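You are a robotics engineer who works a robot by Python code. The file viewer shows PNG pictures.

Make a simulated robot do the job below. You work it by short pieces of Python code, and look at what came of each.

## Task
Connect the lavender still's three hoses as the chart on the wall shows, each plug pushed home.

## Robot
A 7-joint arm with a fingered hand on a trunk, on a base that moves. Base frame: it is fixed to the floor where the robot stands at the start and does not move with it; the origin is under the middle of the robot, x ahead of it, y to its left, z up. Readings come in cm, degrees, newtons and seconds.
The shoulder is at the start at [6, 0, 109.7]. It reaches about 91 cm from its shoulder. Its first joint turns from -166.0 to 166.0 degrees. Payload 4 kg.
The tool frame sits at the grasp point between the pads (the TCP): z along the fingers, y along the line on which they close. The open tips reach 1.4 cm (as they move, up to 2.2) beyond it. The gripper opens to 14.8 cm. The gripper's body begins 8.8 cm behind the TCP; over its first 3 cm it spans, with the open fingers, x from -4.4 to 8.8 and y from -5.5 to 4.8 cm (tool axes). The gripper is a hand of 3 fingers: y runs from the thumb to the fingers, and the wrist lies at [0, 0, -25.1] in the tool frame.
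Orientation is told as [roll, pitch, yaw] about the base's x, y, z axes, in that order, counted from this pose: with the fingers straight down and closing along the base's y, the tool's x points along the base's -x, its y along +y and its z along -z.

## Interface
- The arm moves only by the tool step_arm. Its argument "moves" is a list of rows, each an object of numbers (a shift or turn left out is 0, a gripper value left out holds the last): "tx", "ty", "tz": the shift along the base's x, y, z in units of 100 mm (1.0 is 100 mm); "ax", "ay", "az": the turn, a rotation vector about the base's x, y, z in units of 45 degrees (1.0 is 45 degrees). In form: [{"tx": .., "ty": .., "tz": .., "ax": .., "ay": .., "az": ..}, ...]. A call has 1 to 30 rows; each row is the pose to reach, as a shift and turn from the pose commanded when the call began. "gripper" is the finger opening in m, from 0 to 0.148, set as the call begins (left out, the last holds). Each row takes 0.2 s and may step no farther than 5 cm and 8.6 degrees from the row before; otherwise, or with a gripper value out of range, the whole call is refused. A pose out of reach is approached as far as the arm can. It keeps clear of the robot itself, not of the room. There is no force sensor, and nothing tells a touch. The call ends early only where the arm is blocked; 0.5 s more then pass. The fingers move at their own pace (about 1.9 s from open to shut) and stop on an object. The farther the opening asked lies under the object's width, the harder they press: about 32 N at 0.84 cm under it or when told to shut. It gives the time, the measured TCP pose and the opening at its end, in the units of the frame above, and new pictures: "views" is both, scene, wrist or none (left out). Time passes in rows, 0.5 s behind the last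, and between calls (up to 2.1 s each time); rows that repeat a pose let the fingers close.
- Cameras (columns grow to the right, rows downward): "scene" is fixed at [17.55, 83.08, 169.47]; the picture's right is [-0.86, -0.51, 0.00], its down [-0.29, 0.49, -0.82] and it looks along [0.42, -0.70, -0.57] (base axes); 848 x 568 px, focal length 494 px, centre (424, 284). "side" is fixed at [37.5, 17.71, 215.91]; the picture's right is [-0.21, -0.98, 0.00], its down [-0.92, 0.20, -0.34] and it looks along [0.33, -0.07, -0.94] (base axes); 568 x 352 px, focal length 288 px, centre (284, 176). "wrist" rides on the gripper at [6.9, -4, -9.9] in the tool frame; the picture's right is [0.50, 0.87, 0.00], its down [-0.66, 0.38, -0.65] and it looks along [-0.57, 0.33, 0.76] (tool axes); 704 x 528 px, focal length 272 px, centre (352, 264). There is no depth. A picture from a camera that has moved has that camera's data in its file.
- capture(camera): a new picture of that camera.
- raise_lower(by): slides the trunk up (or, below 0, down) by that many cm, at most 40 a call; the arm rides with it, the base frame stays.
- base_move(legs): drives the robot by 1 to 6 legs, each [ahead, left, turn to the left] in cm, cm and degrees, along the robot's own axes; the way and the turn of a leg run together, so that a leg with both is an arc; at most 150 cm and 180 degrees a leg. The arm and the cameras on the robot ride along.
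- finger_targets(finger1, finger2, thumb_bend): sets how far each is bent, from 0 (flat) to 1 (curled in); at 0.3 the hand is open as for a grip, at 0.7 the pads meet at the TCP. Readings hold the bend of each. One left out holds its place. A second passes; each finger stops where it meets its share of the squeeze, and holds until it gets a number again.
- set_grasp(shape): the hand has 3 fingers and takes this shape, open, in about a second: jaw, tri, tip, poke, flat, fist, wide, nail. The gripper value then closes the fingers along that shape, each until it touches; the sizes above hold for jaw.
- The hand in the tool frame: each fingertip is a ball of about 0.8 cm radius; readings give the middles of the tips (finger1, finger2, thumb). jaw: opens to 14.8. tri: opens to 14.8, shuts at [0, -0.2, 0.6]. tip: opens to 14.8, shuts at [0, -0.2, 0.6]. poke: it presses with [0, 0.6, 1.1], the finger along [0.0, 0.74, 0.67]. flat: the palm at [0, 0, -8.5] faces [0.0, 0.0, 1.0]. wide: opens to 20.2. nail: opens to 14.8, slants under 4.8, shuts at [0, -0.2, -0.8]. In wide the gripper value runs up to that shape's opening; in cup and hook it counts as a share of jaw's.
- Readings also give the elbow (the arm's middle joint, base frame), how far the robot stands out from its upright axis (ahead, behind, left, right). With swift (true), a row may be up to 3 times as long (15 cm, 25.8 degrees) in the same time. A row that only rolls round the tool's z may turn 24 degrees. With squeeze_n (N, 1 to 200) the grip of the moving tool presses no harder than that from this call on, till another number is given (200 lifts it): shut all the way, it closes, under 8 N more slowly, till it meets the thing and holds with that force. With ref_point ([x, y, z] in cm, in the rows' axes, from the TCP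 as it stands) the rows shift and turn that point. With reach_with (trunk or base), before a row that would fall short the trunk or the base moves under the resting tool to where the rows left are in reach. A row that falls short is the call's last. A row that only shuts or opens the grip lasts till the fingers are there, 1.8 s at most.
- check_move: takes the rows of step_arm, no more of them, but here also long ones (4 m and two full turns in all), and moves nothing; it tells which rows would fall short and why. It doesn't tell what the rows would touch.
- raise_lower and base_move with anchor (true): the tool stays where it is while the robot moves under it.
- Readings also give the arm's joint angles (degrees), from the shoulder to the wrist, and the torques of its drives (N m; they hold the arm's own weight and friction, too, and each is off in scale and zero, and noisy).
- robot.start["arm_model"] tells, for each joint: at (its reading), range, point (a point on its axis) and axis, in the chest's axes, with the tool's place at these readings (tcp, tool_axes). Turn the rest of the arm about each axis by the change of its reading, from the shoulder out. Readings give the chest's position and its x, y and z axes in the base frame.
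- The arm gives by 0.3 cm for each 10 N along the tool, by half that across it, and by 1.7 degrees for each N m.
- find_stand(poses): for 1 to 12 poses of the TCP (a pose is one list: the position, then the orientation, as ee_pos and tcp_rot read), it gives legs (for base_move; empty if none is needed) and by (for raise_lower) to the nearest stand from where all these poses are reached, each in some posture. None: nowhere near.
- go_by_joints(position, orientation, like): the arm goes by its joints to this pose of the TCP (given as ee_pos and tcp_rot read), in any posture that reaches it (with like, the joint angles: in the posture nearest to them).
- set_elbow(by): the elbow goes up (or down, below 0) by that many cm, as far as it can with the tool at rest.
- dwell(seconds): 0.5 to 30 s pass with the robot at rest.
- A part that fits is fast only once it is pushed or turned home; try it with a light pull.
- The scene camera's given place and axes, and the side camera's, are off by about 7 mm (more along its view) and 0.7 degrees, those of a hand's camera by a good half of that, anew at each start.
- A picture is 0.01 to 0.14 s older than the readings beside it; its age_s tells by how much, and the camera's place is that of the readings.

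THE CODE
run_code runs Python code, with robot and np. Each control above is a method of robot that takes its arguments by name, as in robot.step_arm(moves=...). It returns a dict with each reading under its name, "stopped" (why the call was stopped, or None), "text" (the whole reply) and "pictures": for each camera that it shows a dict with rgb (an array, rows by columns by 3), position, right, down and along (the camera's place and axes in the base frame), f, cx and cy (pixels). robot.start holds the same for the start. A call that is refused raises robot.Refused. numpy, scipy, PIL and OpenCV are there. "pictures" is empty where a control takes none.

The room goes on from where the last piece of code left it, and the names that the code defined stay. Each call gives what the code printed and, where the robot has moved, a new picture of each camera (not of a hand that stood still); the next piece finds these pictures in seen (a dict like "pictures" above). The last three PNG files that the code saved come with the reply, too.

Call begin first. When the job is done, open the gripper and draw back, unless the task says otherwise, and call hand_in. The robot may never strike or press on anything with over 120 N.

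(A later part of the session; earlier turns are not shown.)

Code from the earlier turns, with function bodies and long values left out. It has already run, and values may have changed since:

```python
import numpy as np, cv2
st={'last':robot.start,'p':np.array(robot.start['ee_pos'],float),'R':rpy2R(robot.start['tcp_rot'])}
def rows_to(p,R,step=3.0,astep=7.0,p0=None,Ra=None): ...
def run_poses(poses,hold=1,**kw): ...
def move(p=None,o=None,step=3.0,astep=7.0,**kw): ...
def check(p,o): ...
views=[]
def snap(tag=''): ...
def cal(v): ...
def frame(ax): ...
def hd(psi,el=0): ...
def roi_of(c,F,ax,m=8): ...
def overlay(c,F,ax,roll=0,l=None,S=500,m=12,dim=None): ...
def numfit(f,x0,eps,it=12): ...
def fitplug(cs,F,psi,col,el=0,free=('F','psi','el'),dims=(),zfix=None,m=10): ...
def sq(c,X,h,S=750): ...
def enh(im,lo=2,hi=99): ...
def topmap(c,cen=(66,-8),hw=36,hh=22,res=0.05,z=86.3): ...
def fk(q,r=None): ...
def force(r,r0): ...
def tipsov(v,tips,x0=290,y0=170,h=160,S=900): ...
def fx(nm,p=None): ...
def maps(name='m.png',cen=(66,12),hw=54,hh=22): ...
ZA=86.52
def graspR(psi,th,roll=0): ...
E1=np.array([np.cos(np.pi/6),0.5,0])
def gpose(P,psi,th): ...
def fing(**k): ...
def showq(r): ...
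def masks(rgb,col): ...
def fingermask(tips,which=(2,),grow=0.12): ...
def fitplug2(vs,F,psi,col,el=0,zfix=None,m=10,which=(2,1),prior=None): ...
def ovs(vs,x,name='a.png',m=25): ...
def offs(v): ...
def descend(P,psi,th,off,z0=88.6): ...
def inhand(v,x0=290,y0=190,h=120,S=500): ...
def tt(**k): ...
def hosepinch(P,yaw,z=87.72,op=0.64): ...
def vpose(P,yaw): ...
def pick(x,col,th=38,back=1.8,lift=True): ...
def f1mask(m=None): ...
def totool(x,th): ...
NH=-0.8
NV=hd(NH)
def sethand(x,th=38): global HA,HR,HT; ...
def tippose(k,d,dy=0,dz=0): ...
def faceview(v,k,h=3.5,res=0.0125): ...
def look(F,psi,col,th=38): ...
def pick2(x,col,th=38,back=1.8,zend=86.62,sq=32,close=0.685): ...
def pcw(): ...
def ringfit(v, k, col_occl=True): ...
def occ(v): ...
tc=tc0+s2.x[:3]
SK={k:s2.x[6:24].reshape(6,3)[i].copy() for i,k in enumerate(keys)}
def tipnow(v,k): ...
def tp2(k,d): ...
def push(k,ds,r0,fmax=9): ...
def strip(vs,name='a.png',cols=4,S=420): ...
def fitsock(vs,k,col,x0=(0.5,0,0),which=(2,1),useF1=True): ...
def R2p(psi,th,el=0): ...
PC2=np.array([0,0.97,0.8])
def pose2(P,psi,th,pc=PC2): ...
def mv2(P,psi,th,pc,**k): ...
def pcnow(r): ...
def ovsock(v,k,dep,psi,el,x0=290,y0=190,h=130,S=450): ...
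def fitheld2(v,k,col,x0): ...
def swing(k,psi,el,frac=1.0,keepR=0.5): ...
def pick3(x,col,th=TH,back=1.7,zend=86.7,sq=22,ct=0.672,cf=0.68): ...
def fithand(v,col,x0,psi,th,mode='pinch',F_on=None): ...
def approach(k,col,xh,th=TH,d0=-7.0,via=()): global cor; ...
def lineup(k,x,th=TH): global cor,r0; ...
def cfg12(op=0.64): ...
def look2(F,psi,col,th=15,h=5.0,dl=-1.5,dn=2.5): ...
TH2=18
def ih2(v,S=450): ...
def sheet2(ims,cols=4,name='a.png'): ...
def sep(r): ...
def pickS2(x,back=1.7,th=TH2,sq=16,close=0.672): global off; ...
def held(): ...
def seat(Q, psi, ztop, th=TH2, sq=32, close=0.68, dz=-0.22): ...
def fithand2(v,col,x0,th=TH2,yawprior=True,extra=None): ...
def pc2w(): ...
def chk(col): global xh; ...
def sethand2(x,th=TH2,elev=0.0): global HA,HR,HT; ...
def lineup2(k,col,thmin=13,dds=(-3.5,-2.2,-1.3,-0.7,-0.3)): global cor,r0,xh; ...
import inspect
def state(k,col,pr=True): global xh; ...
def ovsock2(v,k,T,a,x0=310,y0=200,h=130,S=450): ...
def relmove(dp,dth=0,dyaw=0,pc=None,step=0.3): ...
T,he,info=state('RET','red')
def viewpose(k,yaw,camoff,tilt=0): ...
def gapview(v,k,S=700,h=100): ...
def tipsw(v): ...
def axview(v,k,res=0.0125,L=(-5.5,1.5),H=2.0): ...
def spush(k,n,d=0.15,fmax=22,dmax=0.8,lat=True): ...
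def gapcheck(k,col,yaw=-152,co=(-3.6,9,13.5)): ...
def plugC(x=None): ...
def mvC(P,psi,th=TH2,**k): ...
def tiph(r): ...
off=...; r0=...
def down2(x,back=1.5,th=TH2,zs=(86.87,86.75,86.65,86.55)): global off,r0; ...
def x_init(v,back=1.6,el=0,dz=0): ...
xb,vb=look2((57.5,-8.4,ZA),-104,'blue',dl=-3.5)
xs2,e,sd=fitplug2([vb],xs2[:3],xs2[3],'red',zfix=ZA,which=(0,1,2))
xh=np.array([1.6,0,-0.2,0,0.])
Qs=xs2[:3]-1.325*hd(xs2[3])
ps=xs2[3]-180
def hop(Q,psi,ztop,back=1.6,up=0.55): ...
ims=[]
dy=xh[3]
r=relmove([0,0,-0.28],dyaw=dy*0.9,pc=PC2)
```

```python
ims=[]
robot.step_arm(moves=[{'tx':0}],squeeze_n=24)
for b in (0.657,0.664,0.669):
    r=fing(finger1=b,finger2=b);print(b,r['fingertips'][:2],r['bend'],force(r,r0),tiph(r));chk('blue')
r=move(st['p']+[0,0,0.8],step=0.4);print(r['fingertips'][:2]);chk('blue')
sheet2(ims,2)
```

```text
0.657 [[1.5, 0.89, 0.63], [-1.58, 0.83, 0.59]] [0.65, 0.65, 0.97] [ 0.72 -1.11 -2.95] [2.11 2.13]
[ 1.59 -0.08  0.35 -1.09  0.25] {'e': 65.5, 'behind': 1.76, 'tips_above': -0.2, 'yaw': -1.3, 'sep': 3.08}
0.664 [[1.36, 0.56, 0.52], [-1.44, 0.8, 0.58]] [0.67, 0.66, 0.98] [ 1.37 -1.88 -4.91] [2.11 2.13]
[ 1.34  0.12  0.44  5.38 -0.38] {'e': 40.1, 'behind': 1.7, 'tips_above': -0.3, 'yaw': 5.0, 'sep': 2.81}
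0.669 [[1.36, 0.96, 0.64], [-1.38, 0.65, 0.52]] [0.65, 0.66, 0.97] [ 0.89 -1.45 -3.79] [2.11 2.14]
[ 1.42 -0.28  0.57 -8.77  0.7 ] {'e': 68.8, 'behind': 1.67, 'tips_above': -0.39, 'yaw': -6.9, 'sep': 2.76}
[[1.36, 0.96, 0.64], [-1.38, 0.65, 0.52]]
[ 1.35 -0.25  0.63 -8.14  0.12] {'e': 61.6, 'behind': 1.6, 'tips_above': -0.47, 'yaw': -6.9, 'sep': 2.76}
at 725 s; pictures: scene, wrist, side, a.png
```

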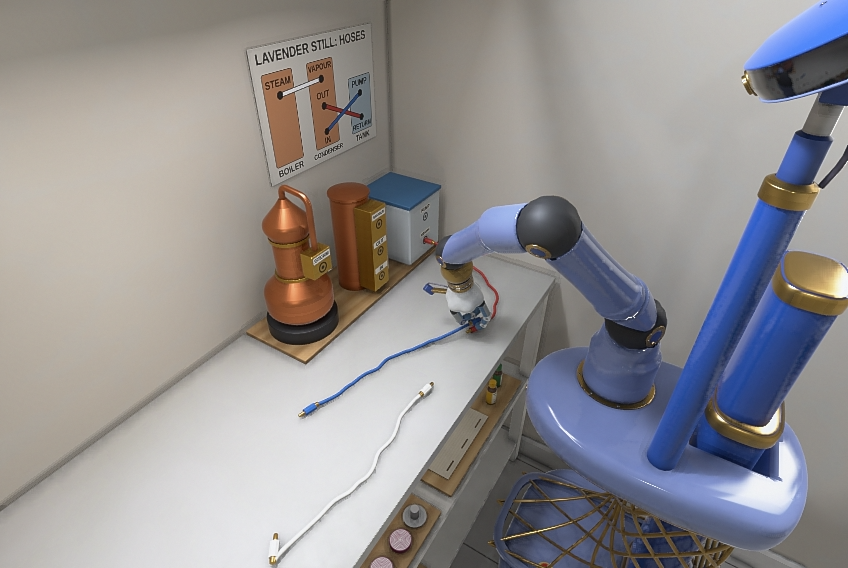

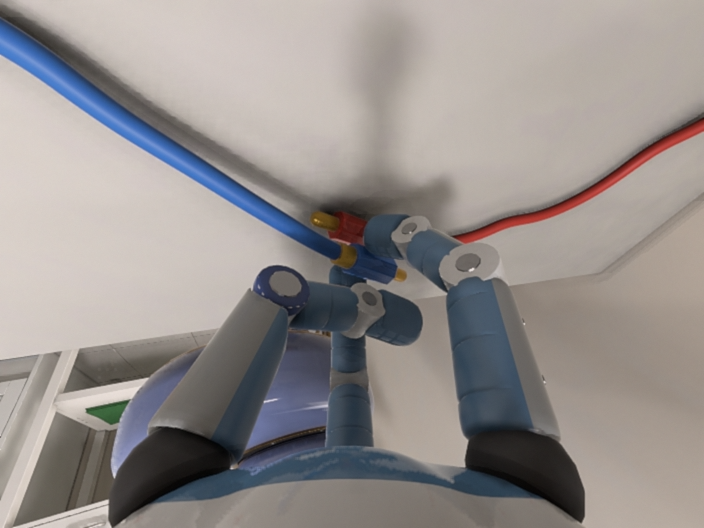

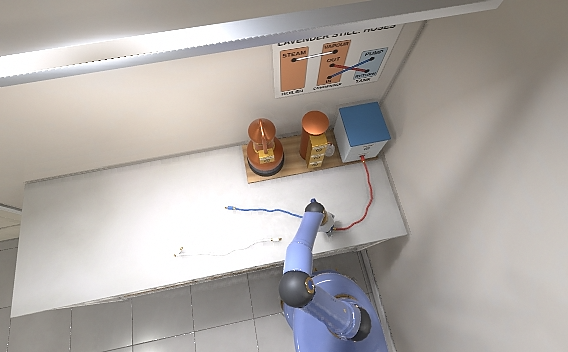

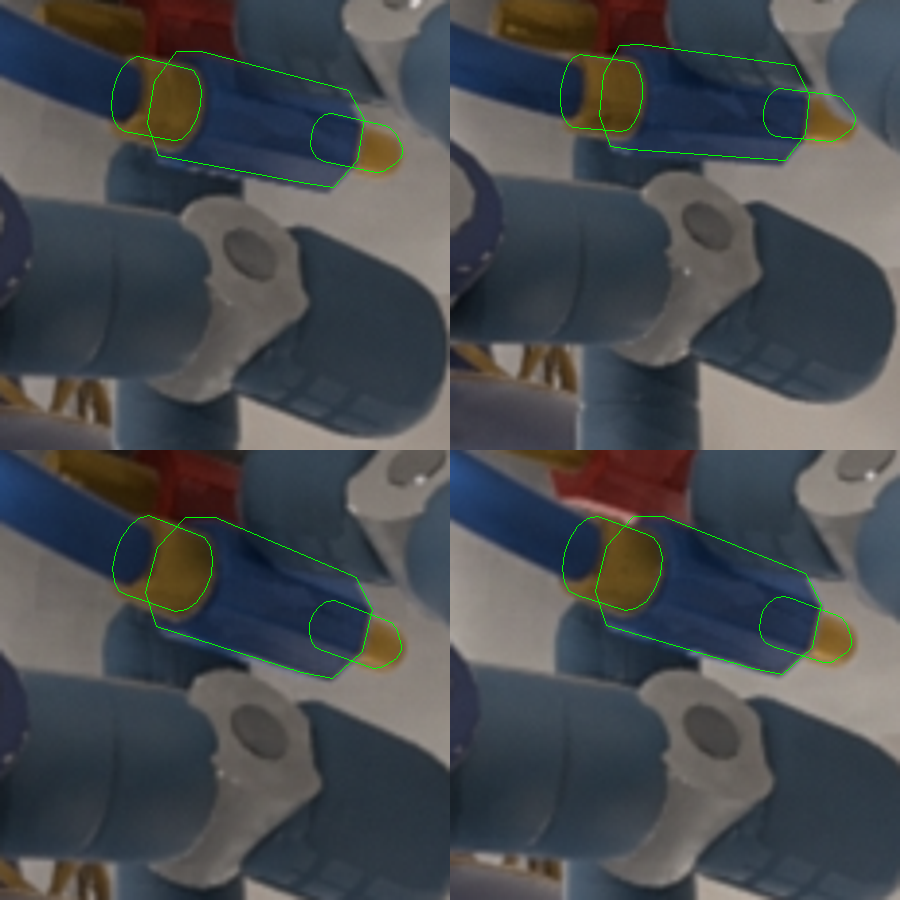

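```python
ims=[]
sethand2(xh,elev=2);print(check(*tippose('PUMP',0.5)))
for P,psi in (((57,-11,90),-90),((62,-20,92),-55),((69,-27,97),-20),((74,-28.8,100.3),NH)):
    r=mvC(P,psi,step=1.5,astep=6);ok=chk('blue')
    if not ok or r['stopped']: break
print(r['joint angles'])
sheet2(ims,2)
```

```text
every row is in reach
fingertips at the last pose, as now bent (base frame): [[80.0, -27.6, 100.0], [80.1, -30.3, 100.0], [80.4, -28.8, 104.0]]
[ 1.35 -0.28  0.65 -9.01  1.  ] {'e': 51.9, 'behind': 1.6, 'tips_above': -0.47, 'yaw': -6.9, 'sep': 2.76}
[  1.34  -0.32   0.71 -10.09   2.66] {'e': 40.5, 'behind': 1.62, 'tips_above': -0.48, 'yaw': -6.9, 'sep': 2.76}
[  1.33  -0.34   0.83 -10.67   7.44] {'e': 43.7, 'behind': 1.66, 'tips_above': -0.46, 'yaw': -6.9, 'sep': 2.76}
[  1.27  -0.35   0.91 -11.61  10.01] {'e': 50.8, 'behind': 1.64, 'tips_above': -0.47, 'yaw': -6.9, 'sep': 2.76}
[25.8, 35.9, -9.0, 76.4, 21.0, 56.2, -52.4]
at 732 s; pictures: scene, wrist, side, a.png
```

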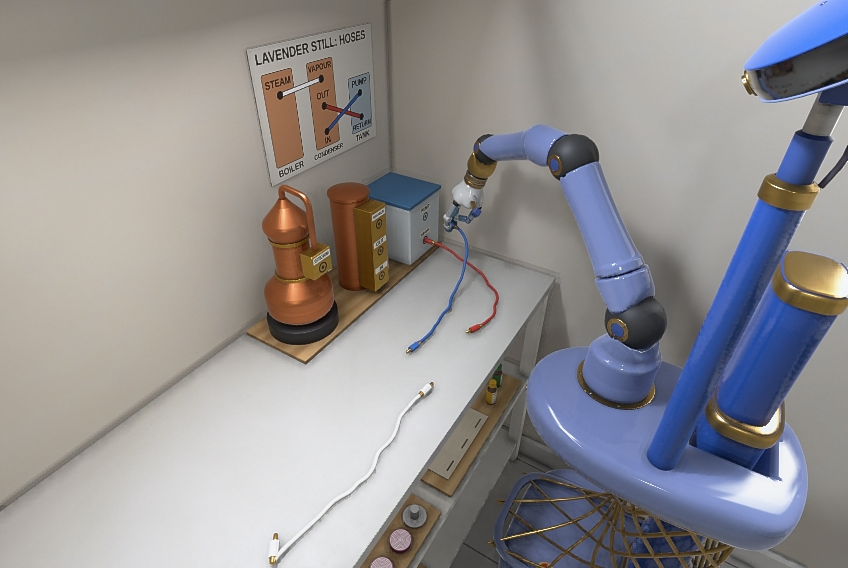

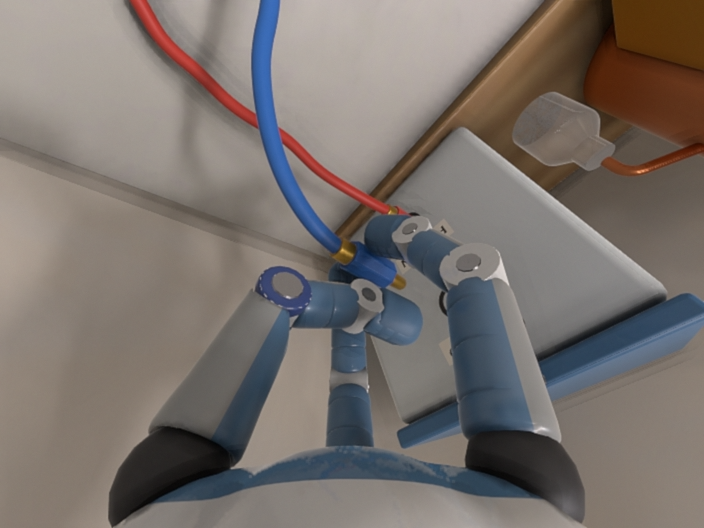

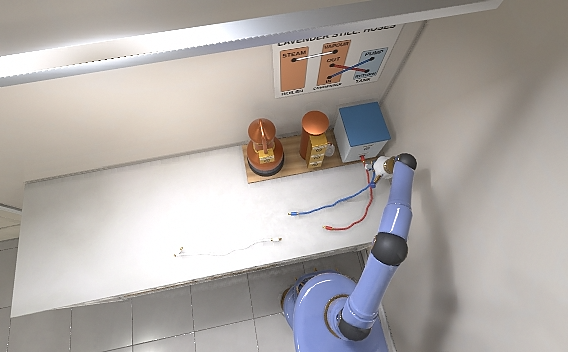

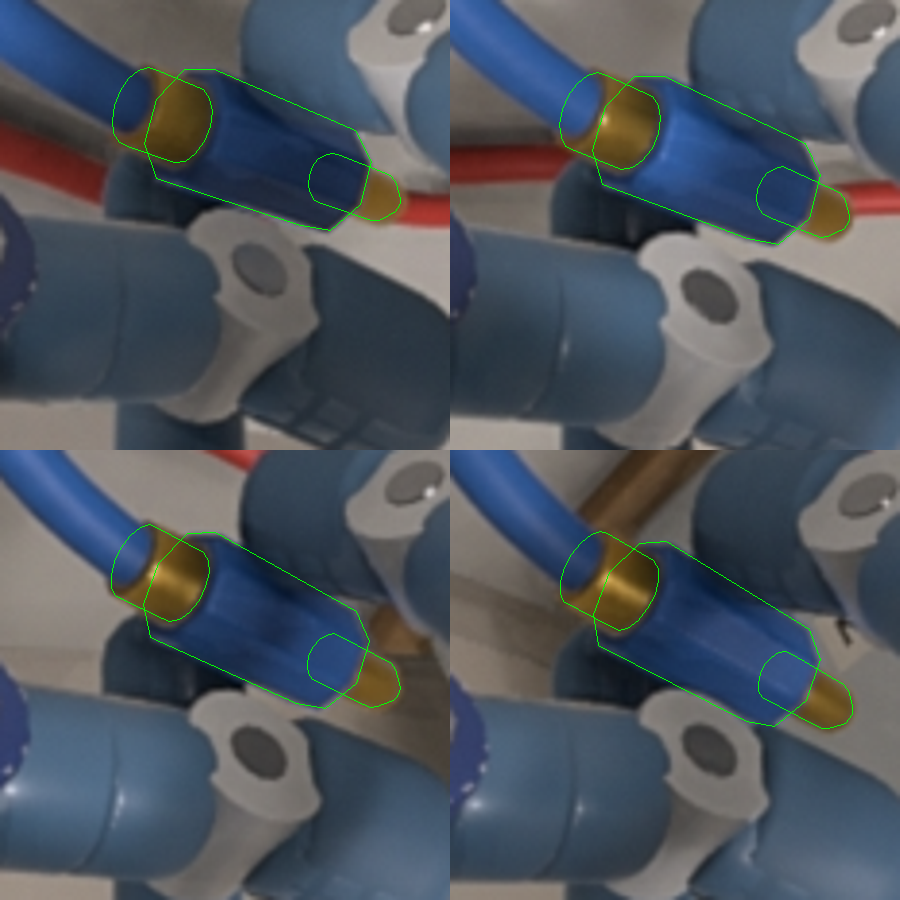

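```python
def spheres(tips):
    S=[]
    for i in (0,1):
        e=[E1,E1*[-1,1,1]][i];t=np.array(tips[i]);r=t@e;lat=t-r*e;lat[2]=0
        for (a,z,rad),w in zip([(r+0.1,0.7,0.98),(r+1.5,-0.45,1.05),(r*0.45+3.4,-3.3,1.15),(3.6,-8.5,1.2)],(1,0.9,0.55,0)): S.append(np.r_[a*e+lat*w+[0,0,z],rad])
        S.append((S[-2]+S[-3])/2);S.append((S[-2]+S[-3])/2)
    S.append(np.r_[tips[2],1.0]);S.append(np.r_[0,0,-10.3,4.9]);S.append(np.r_[tc,1.9]);return np.array(S)
def clear(k,p,R,tips=None):
    S=spheres(tips or st['last']['fingertips']);W=p+S[:,:3]@R.T;d=(SK[k]-W)@NV-S[:,3]
    out=dict(face=(round(d.min(),2),int(d.argmin())))
    if k in('PUMP','RET'):
        dx=np.maximum((SK[k]-W)@NV-0.6,0);dz=np.maximum(np.maximum(104.6-W[:,2],W[:,2]-106.2),0);dl=np.hypot(dx,dz)-S[:,3];out['lid']=(round(dl.min(),2),int(dl.argmin()))
    return out
for thm in (14,18,22,26):
    sethand2(xh,elev=max(0,xh[4]-(TH2-thm)));print(thm,clear('PUMP',*tippose('PUMP',0.4)),clear('PUMP',*tippose('PUMP',0.9)))
v=lineup2('PUMP','blue',thmin=17)
```

```text
14 {'face': (np.float64(0.52), 8), 'lid': (np.float64(0.16), 8)} {'face': (np.float64(0.02), 8), 'lid': (np.float64(-0.21), 8)}
18 {'face': (np.float64(0.69), 7), 'lid': (np.float64(0.42), 8)} {'face': (np.float64(0.19), 7), 'lid': (np.float64(0.04), 8)}
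22 {'face': (np.float64(0.71), 7), 'lid': (np.float64(0.68), 8)} {'face': (np.float64(0.21), 7), 'lid': (np.float64(0.3), 8)}
26 {'face': (np.float64(0.72), 7), 'lid': (np.float64(0.95), 8)} {'face': (np.float64(0.22), 7), 'lid': (np.float64(0.56), 8)}
-3.5 tip [-3.51  0.06 -0.11] head/el [-0.57  9.61] [  1.28  -0.36   0.92 -11.64  10.63] {'e': 49.0, 'behind': 1.66, 'tips_above': -0.46, 'yaw': -6.9, 'sep': 2.76}
-2.2 tip [-2.28  0.01  0.04] head/el [-0.33 10.01] [  1.27  -0.36   0.94 -11.43  11.06] {'e': 45.6, 'behind': 1.66, 'tips_above': -0.47, 'yaw': -6.9, 'sep': 2.76}
-1.3 tip [-1.33  0.05  0.01] head/el [-0.82 10.74] [  1.28  -0.36   0.95 -11.37  11.69] {'e': 52.3, 'behind': 1.67, 'tips_above': -0.46, 'yaw': -6.9, 'sep': 2.76}
-0.7 tip [-0.63 -0.06  0.11] head/el [-0.66 11.79] [  1.28  -0.36   0.98 -11.21  12.76] {'e': 52.5, 'behind': 1.69, 'tips_above': -0.45, 'yaw': -6.9, 'sep': 2.76}
-0.3 tip [-0.24  0.05  0.11] head/el [-0.21 12.66] [  1.28  -0.34   1.02 -10.8   13.62] {'e': 53.0, 'behind': 1.7, 'tips_above': -0.46, 'yaw': -6.9, 'sep': 2.76}
at 737 s; pictures: scene, wrist, side, a.png
```

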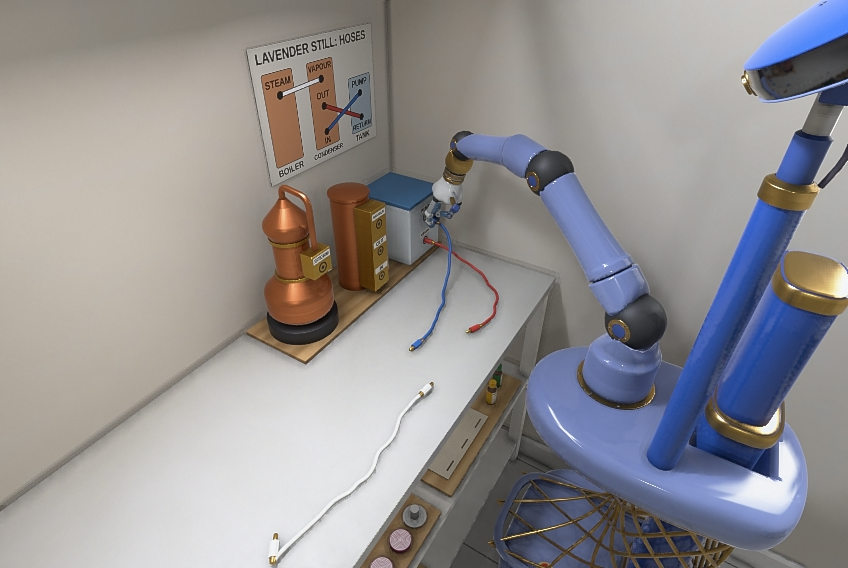

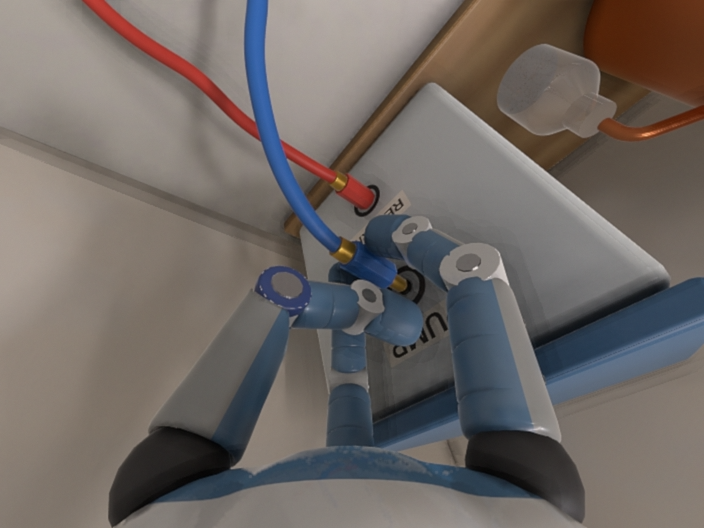

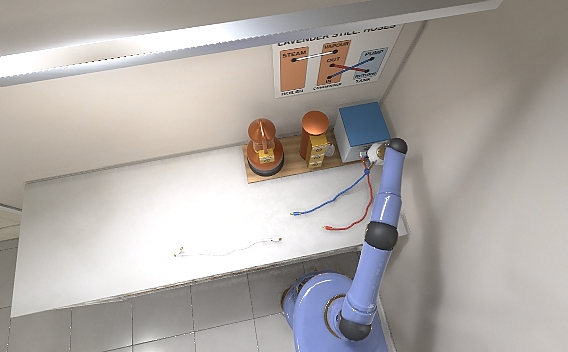

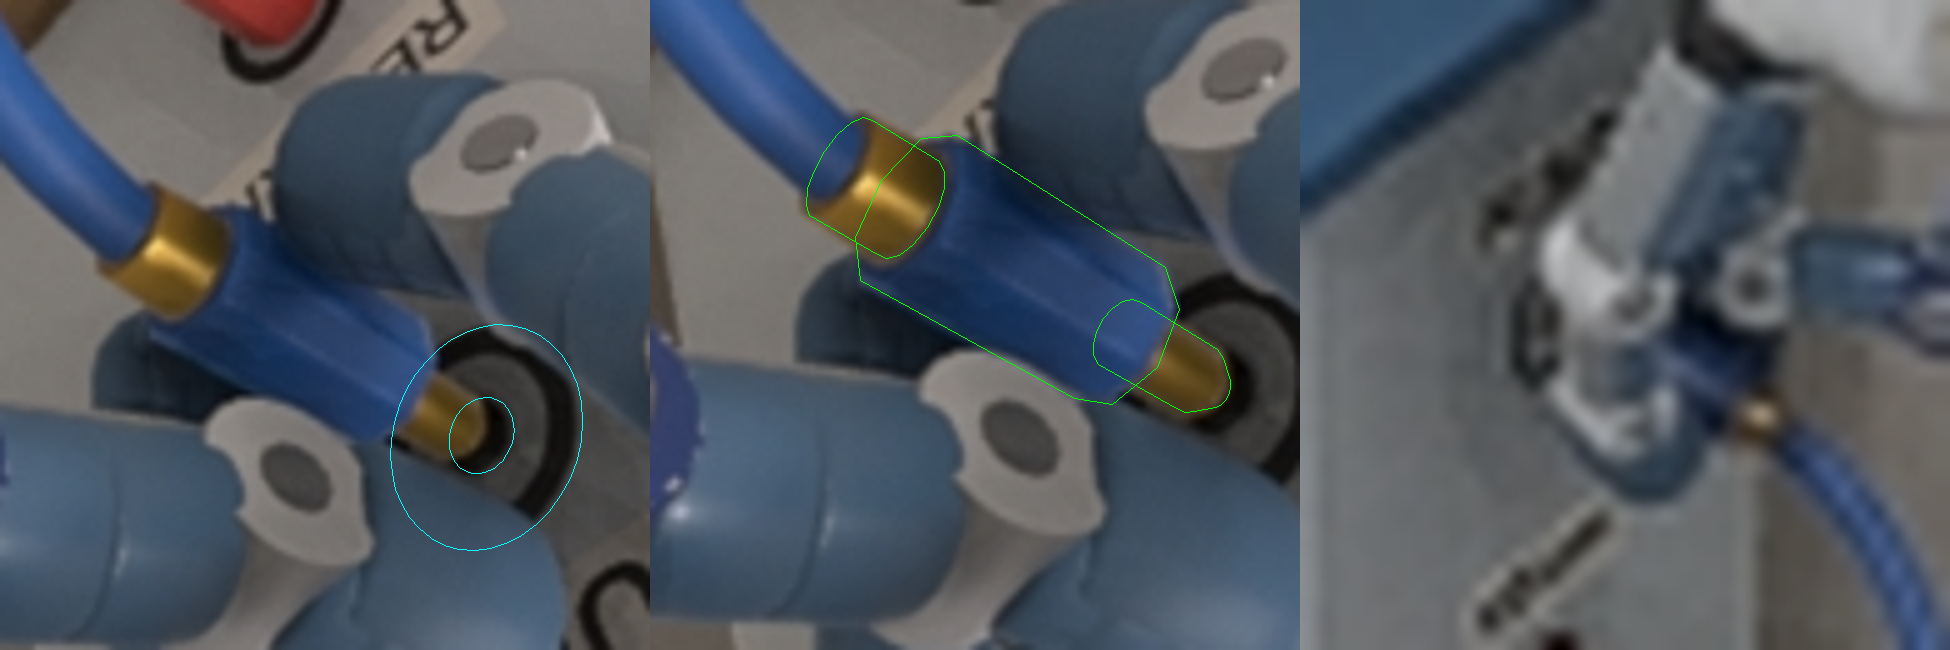

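```python
def enter(k,col,thmin=17):
    global T,he,info
    for dd in (0.0,0.2,0.35):
        sethand2(xh,elev=max(0,xh[4]-(TH2-thmin)))
        r=move(*tp2(k,dd),step=0.3,astep=3);print(dd,r['tcp_rot'])
        T,he,info=state(k,col)
        if np.linalg.norm(force(r,r0))>5: print('force!');return False
    return True
def level(k,col,n=4):
    global T,he,info
    for i in range(n):
        if he[1]<2.5: break
        dz=min(0.25,np.radians(he[1])*2.7);dy=np.clip(np.radians(he[0]-NH)*2.5*0.5,-0.06,0.06)
        r=relmove(NV*(0.03 if force(st['last'],r0)[0]<2 else -0.02)+[0,dy,dz]);T,he,info=state(k,col)
        if np.linalg.norm(force(r,r0))>6: break
ims=[]
if enter('PUMP','blue'): level('PUMP','blue')
print(clear('PUMP',st['p'],st['R']))
sheet2(ims,3)
```

```text
0.0 [16.4, -1.9, -80.6]
  tip [0.08 0.09 0.13] head/el [-0.78 13.07] {'e': 51.4, 'behind': 1.72, 'tips_above': -0.44, 'yaw': -6.9, 'sep': 2.76} F [-0.14  0.44  0.43]
0.2 [16.6, -2.5, -80.6]
  tip [0.2  0.11 0.09] head/el [-0.37 15.12] {'e': 55.8, 'behind': 1.7, 'tips_above': -0.45, 'yaw': -6.9, 'sep': 2.76} F [-0.21  0.54  0.49]
0.35 [16.5, -2.4, -81.0]
  tip [0.31 0.03 0.02] head/el [-0.83 15.17] {'e': 50.5, 'behind': 1.61, 'tips_above': -0.45, 'yaw': -7.2, 'sep': 2.65} F [1.09 0.42 1.27]
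  tip [0.33 0.04 0.12] head/el [-2.08 10.82] {'e': 46.9, 'behind': 1.52, 'tips_above': -0.48, 'yaw': -7.2, 'sep': 2.65} F [ 3.29 -0.28  0.33]
  tip [ 0.39  0.05 -0.09] head/el [-1.75  5.03] {'e': 39.6, 'behind': 1.55, 'tips_above': -0.48, 'yaw': -7.2, 'sep': 2.65} F [ 2.74 -0.58 -0.26]
  tip [ 0.31 -0.01 -0.02] head/el [-0.8  -0.25] {'e': 34.8, 'behind': 1.41, 'tips_above': -0.53, 'yaw': -6.8, 'sep': 2.72} F [ 2.48 -0.28  0.68]
{'face': (np.float64(0.77), 7), 'lid': (np.float64(0.21), 8)}
at 740 s; pictures: scene, wrist, side, a.png
```

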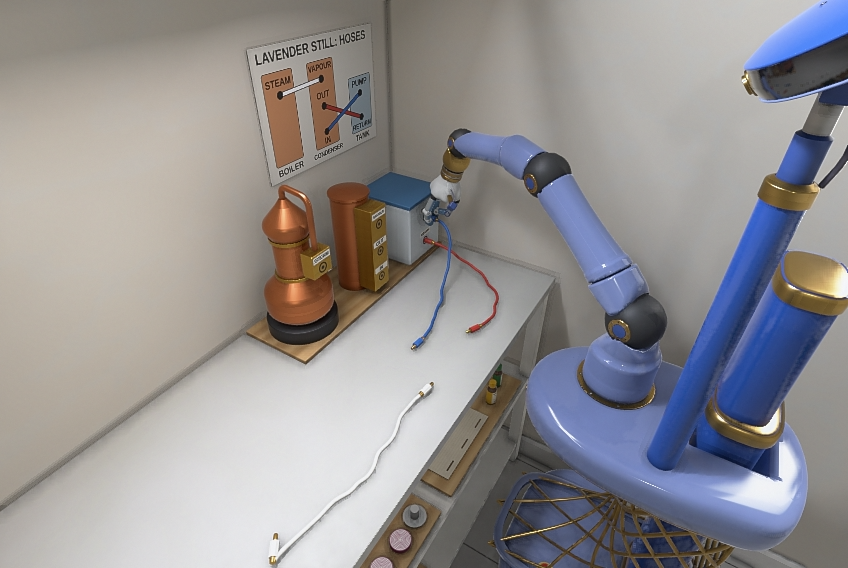

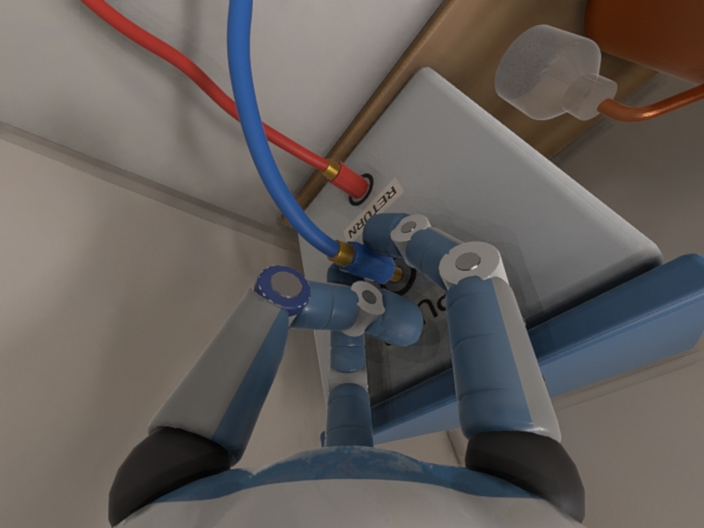

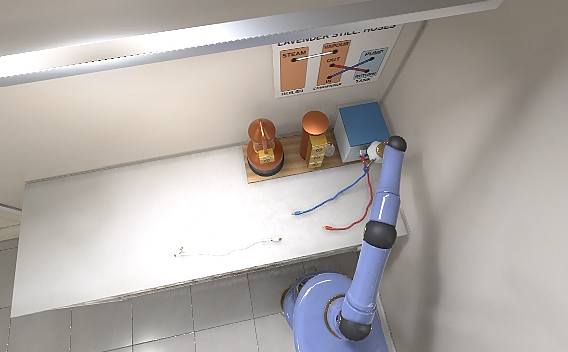

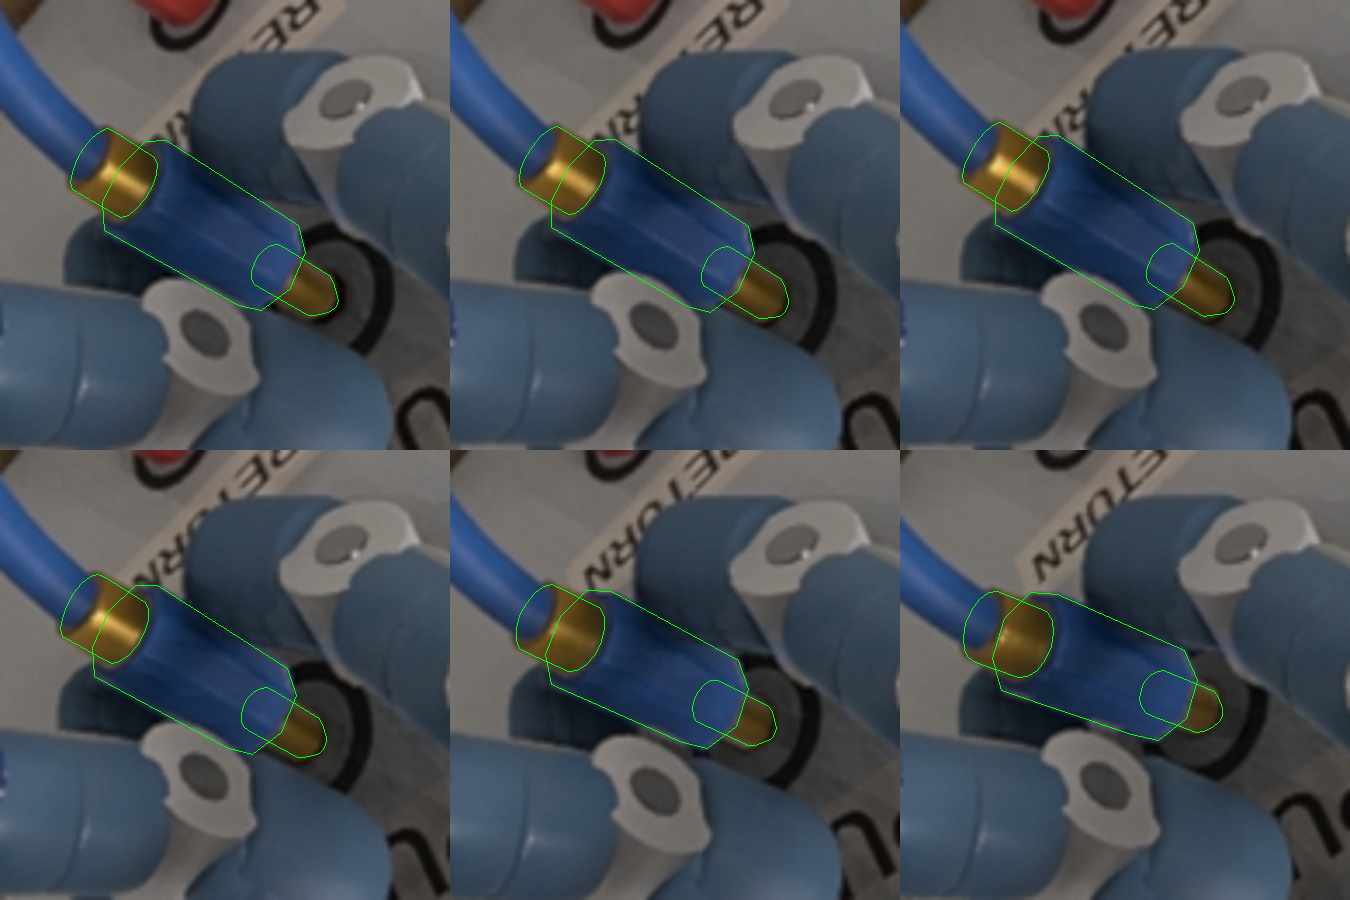

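```python
def stage1(k,col,dth=8,dyaw=0,bs=(0.677,0.685),dgoal=0.85):
    global T,he,info
    r=relmove(NV*0.02+[0,0,-0.03],dth=dth,dyaw=dyaw);print(r['tcp_rot']);T,he,info=state(k,col)
    robot.step_arm(moves=[{'tx':0}],squeeze_n=60)
    for b in bs:
        r=relmove(NV*0.08);r=fing(finger1=b,finger2=b);print(b,r['fingertips'][:2]);T,he,info=state(k,col)
    for i in range(8):
        dy=np.clip(np.radians(he[0]-NH)*2.5*0.6,-0.1,0.1);dz=np.clip(np.radians(he[1])*2.5*0.6,-0.15,0.15)
        r=relmove(NV*0.14+[0,dy,dz]);T,he,info=state(k,col)
        if np.linalg.norm(force(r,r0))>12 or info['behind']+1.4-T[0]<1.6 or T[0]>dgoal: break
    print(clear(k,cal(views[-1])['tp'],st['R']))
ims=[];stage1('PUMP','blue',dth=9,dyaw=-3);sheet2(ims[-9:],3)
```

```text
[25.2, -4.2, -84.7]
  tip [ 0.42 -0.03  0.04] head/el [-2.29  2.74] {'e': 36.0, 'behind': 1.59, 'tips_above': -0.44, 'yaw': -4.0, 'sep': 2.68} F [ 1.79 -0.74 -0.9 ]
0.677 [[1.38, 0.74, 0.56], [-1.16, 0.62, 0.59]]
  tip [0.37 0.02 0.04] head/el [-3.15  6.42] {'e': 51.5, 'behind': 1.6, 'tips_above': -0.3, 'yaw': -2.4, 'sep': 2.54} F [ 4.08 -2.39 -1.98]
0.685 [[1.23, 0.54, 0.81], [-1.41, 0.53, 0.79]]
  tip [0.37 0.04 0.08] head/el [ 2.98 12.26] {'e': 31.5, 'behind': 1.62, 'tips_above': -0.26, 'yaw': -0.3, 'sep': 2.64} F [ 3.75 -0.72 -1.19]
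  tip [0.39 0.14 0.08] head/el [3.05 9.33] {'e': 44.9, 'behind': 1.59, 'tips_above': -0.2, 'yaw': 2.5, 'sep': 2.55} F [ 6.57 -0.8  -1.05]
  tip [0.57 0.22 0.04] head/el [2.6  6.08] {'e': 62.7, 'behind': 1.54, 'tips_above': -0.22, 'yaw': 3.8, 'sep': 2.58} F [ 8.59 -0.8  -0.94]
  tip [ 0.72  0.18 -0.05] head/el [0.85 3.41] {'e': 51.7, 'behind': 1.63, 'tips_above': -0.18, 'yaw': 0.4, 'sep': 2.7} F [ 8.93 -0.93 -0.26]
  tip [ 0.78  0.32 -0.02] head/el [2.96 4.74] {'e': 52.7, 'behind': 1.73, 'tips_above': -0.1, 'yaw': 2.7, 'sep': 2.64} F [ 9.04 -0.73  0.16]
  tip [ 1.1   0.29 -0.01] head/el [2.54 1.53] {'e': 42.5, 'behind': 1.81, 'tips_above': -0.13, 'yaw': -1.3, 'sep': 2.6} F [ 8.01 -0.1   0.42]
{'face': (np.float64(0.64), 7), 'lid': (np.float64(0.1), 12)}
at 748 s; pictures: scene, wrist, side, a.png
```

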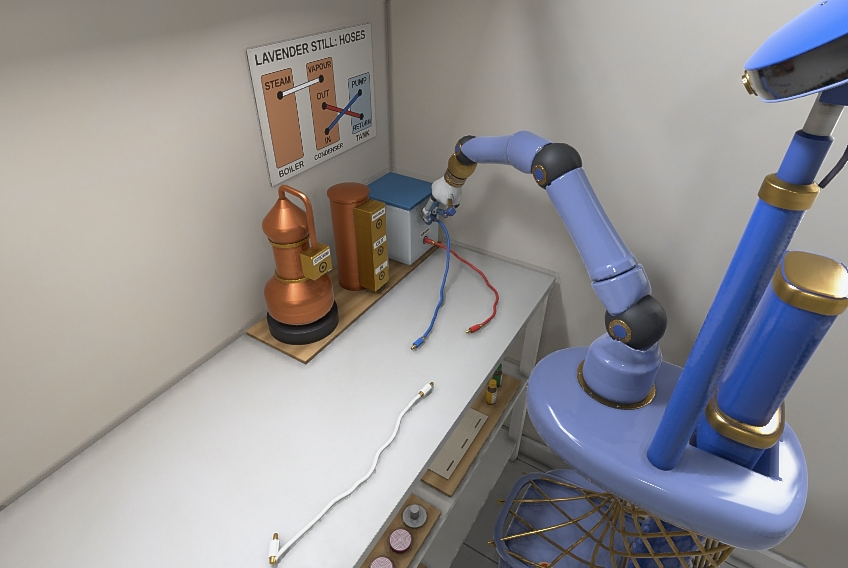

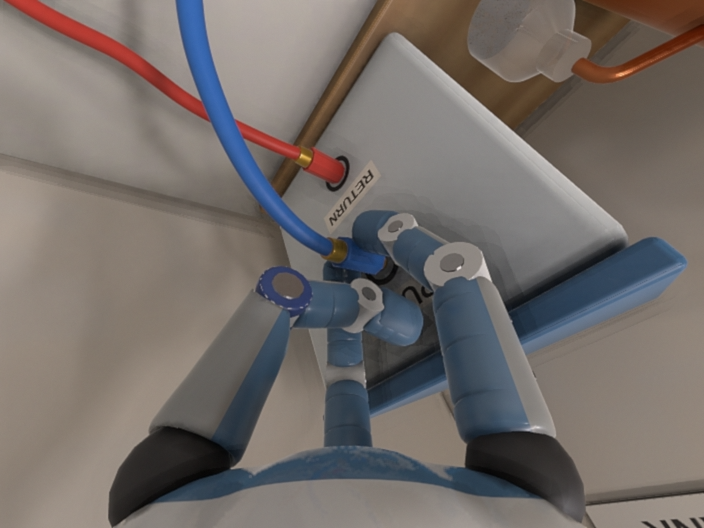

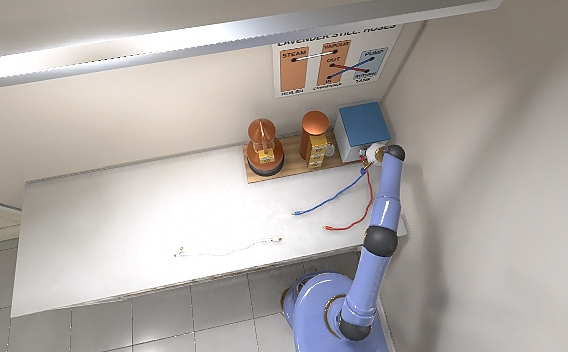

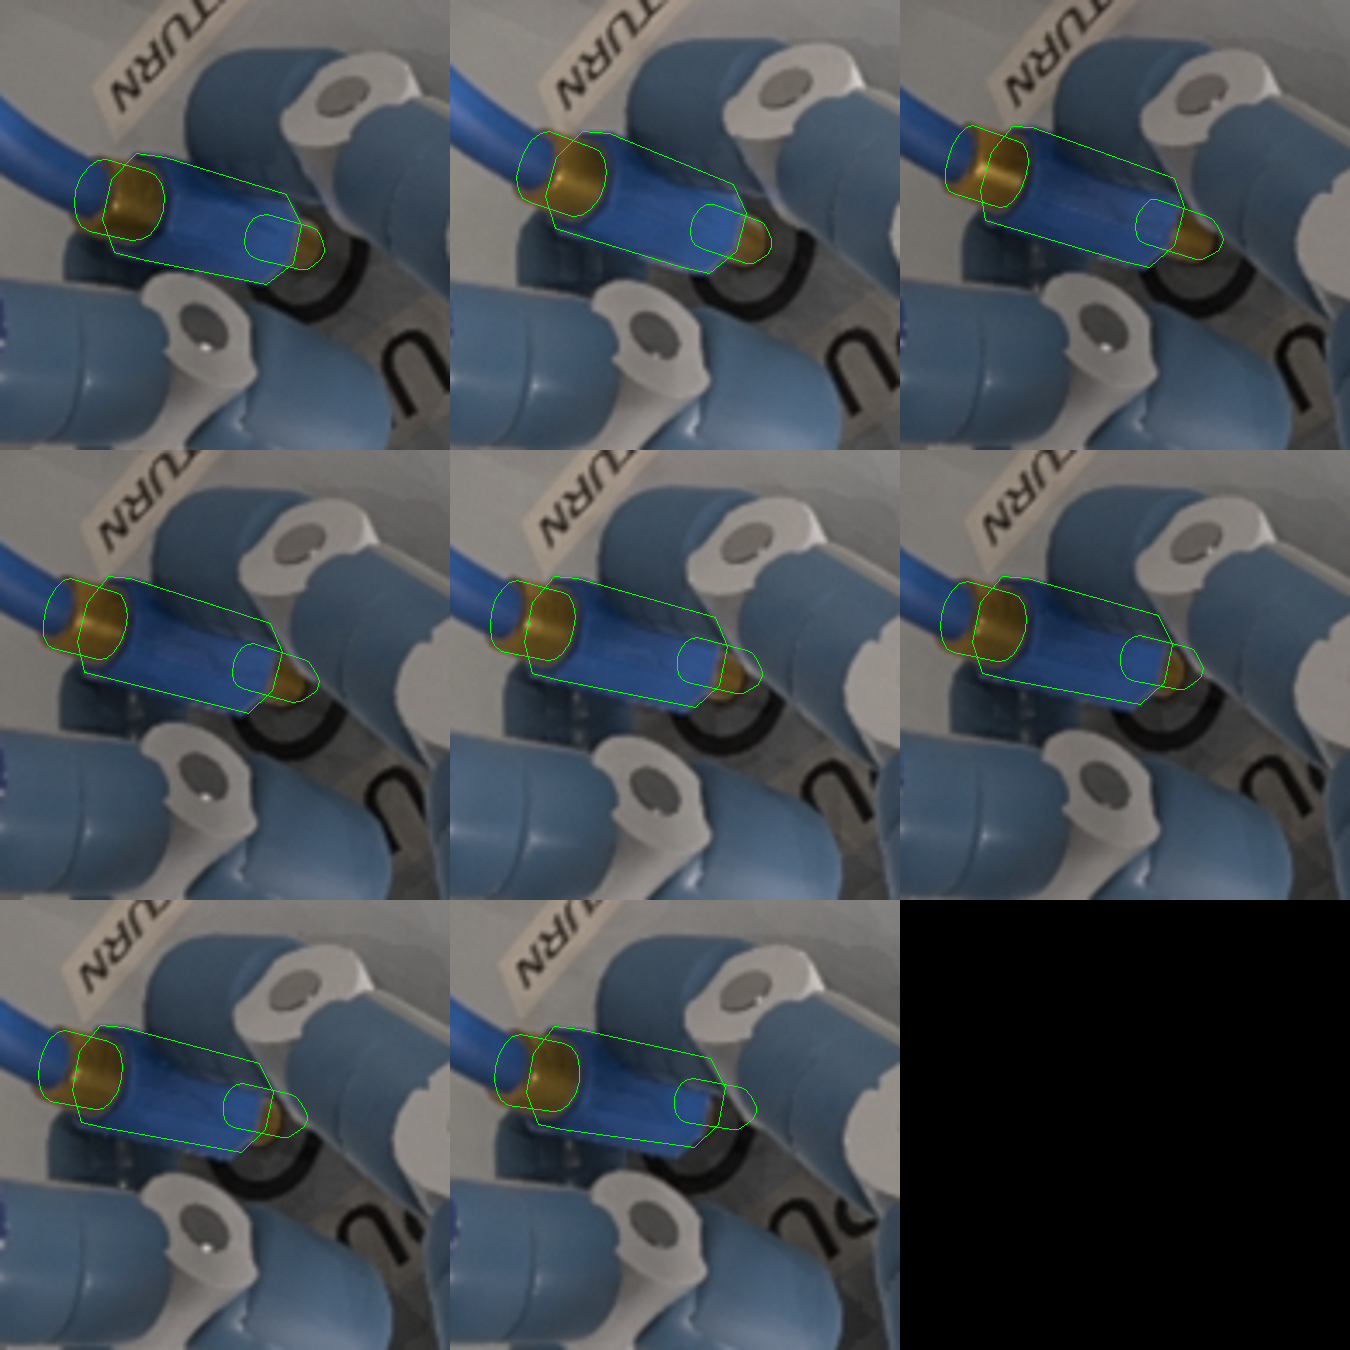

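```python
def stage2(k,col,th=27,dep=0.95,unload=True):
    global off,r0
    if unload:
        r=relmove(NV*0.1);r=relmove(-NV*0.4);r=fing(finger1=0.645,finger2=0.645);print(r['fingertips'][:2])
        r=relmove(-NV*0.6);r=fing(finger1=0.633,finger2=0.633)
    P=SK[k]-NV*(3.35+0.95-dep)+[0,0,-0.08]
    r=mv2(P,NH,th,PC2,step=0.5,astep=3);va=snap();off=offs(va);r0=mv2(P,NH,th,PC2,step=0.5)
    robot.step_arm(moves=[{'tx':0}],squeeze_n=60)
    r=fing(finger1=0.682,finger2=0.682);vb=snap();print(r['fingertips'][:2],tipsw(vb)-SK[k],force(r,r0))
    vs=[va,vb]
    for i in range(14):
        r=move(st['p']+NV*0.15,step=0.3);F=force(r,r0);v=snap();vs.append(v);tw=(tipsw(v)-SK[k]).mean(0);lag=(st['p']+off-cal(v)['tp'])@NV
        print(i,'tips',tw,'sep',sep(r),'F',F,'lag %.2f'%lag,r['stopped'])
        if np.linalg.norm(F)>24 or lag>0.95 or r['stopped'] or tw[0]>-2.9: break
    return vs
vs=stage2('PUMP','blue')
sheet2([axview(q,'PUMP') for q in vs[:2]+vs[2:][-7:]],3)
```

```text
[[1.73, 0.77, 0.73], [-1.62, 0.42, 1.0]]
[[1.22, 0.54, 0.65], [-0.96, 0.69, 0.57]] [[-3.97  1.22 -0.17]
 [-3.91 -0.96 -0.03]] [-0.41  0.48  0.15]
0 tips [-3.95  0.24 -0.13] sep 2.25 F [-0.08  1.34  1.21] lag 0.30 None
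1 tips [-3.87  0.26 -0.21] sep 2.31 F [2.3  0.82 0.8 ] lag 0.28 None
2 tips [-3.78  0.14 -0.15] sep 2.25 F [ 3.88 -0.22  0.35] lag 0.31 None
3 tips [-3.89  0.1  -0.27] sep 2.23 F [4.64 0.65 0.63] lag 0.47 None
4 tips [-3.71  0.08 -0.25] sep 2.27 F [7.06 0.04 0.67] lag 0.37 None
5 tips [-3.66 -0.2  -0.08] sep 2.23 F [15.2  -4.53  0.9 ] lag 0.72 None
6 tips [-3.69  0.   -0.  ] sep 2.28 F [ 8.25  1.26 -1.5 ] lag 0.49 None
7 tips [-3.43  0.16  0.08] sep 2.18 F [15.04 -0.72  0.05] lag 0.74 None
8 tips [-3.33  0.   -0.07] sep 2.23 F [12.43 -4.38 -1.74] lag 0.62 None
9 tips [-2.77 -0.08  0.01] sep 2.64 F [15.22 -4.72 -0.73] lag 0.73 None
at 763 s; pictures: scene, wrist, side, a.png
```

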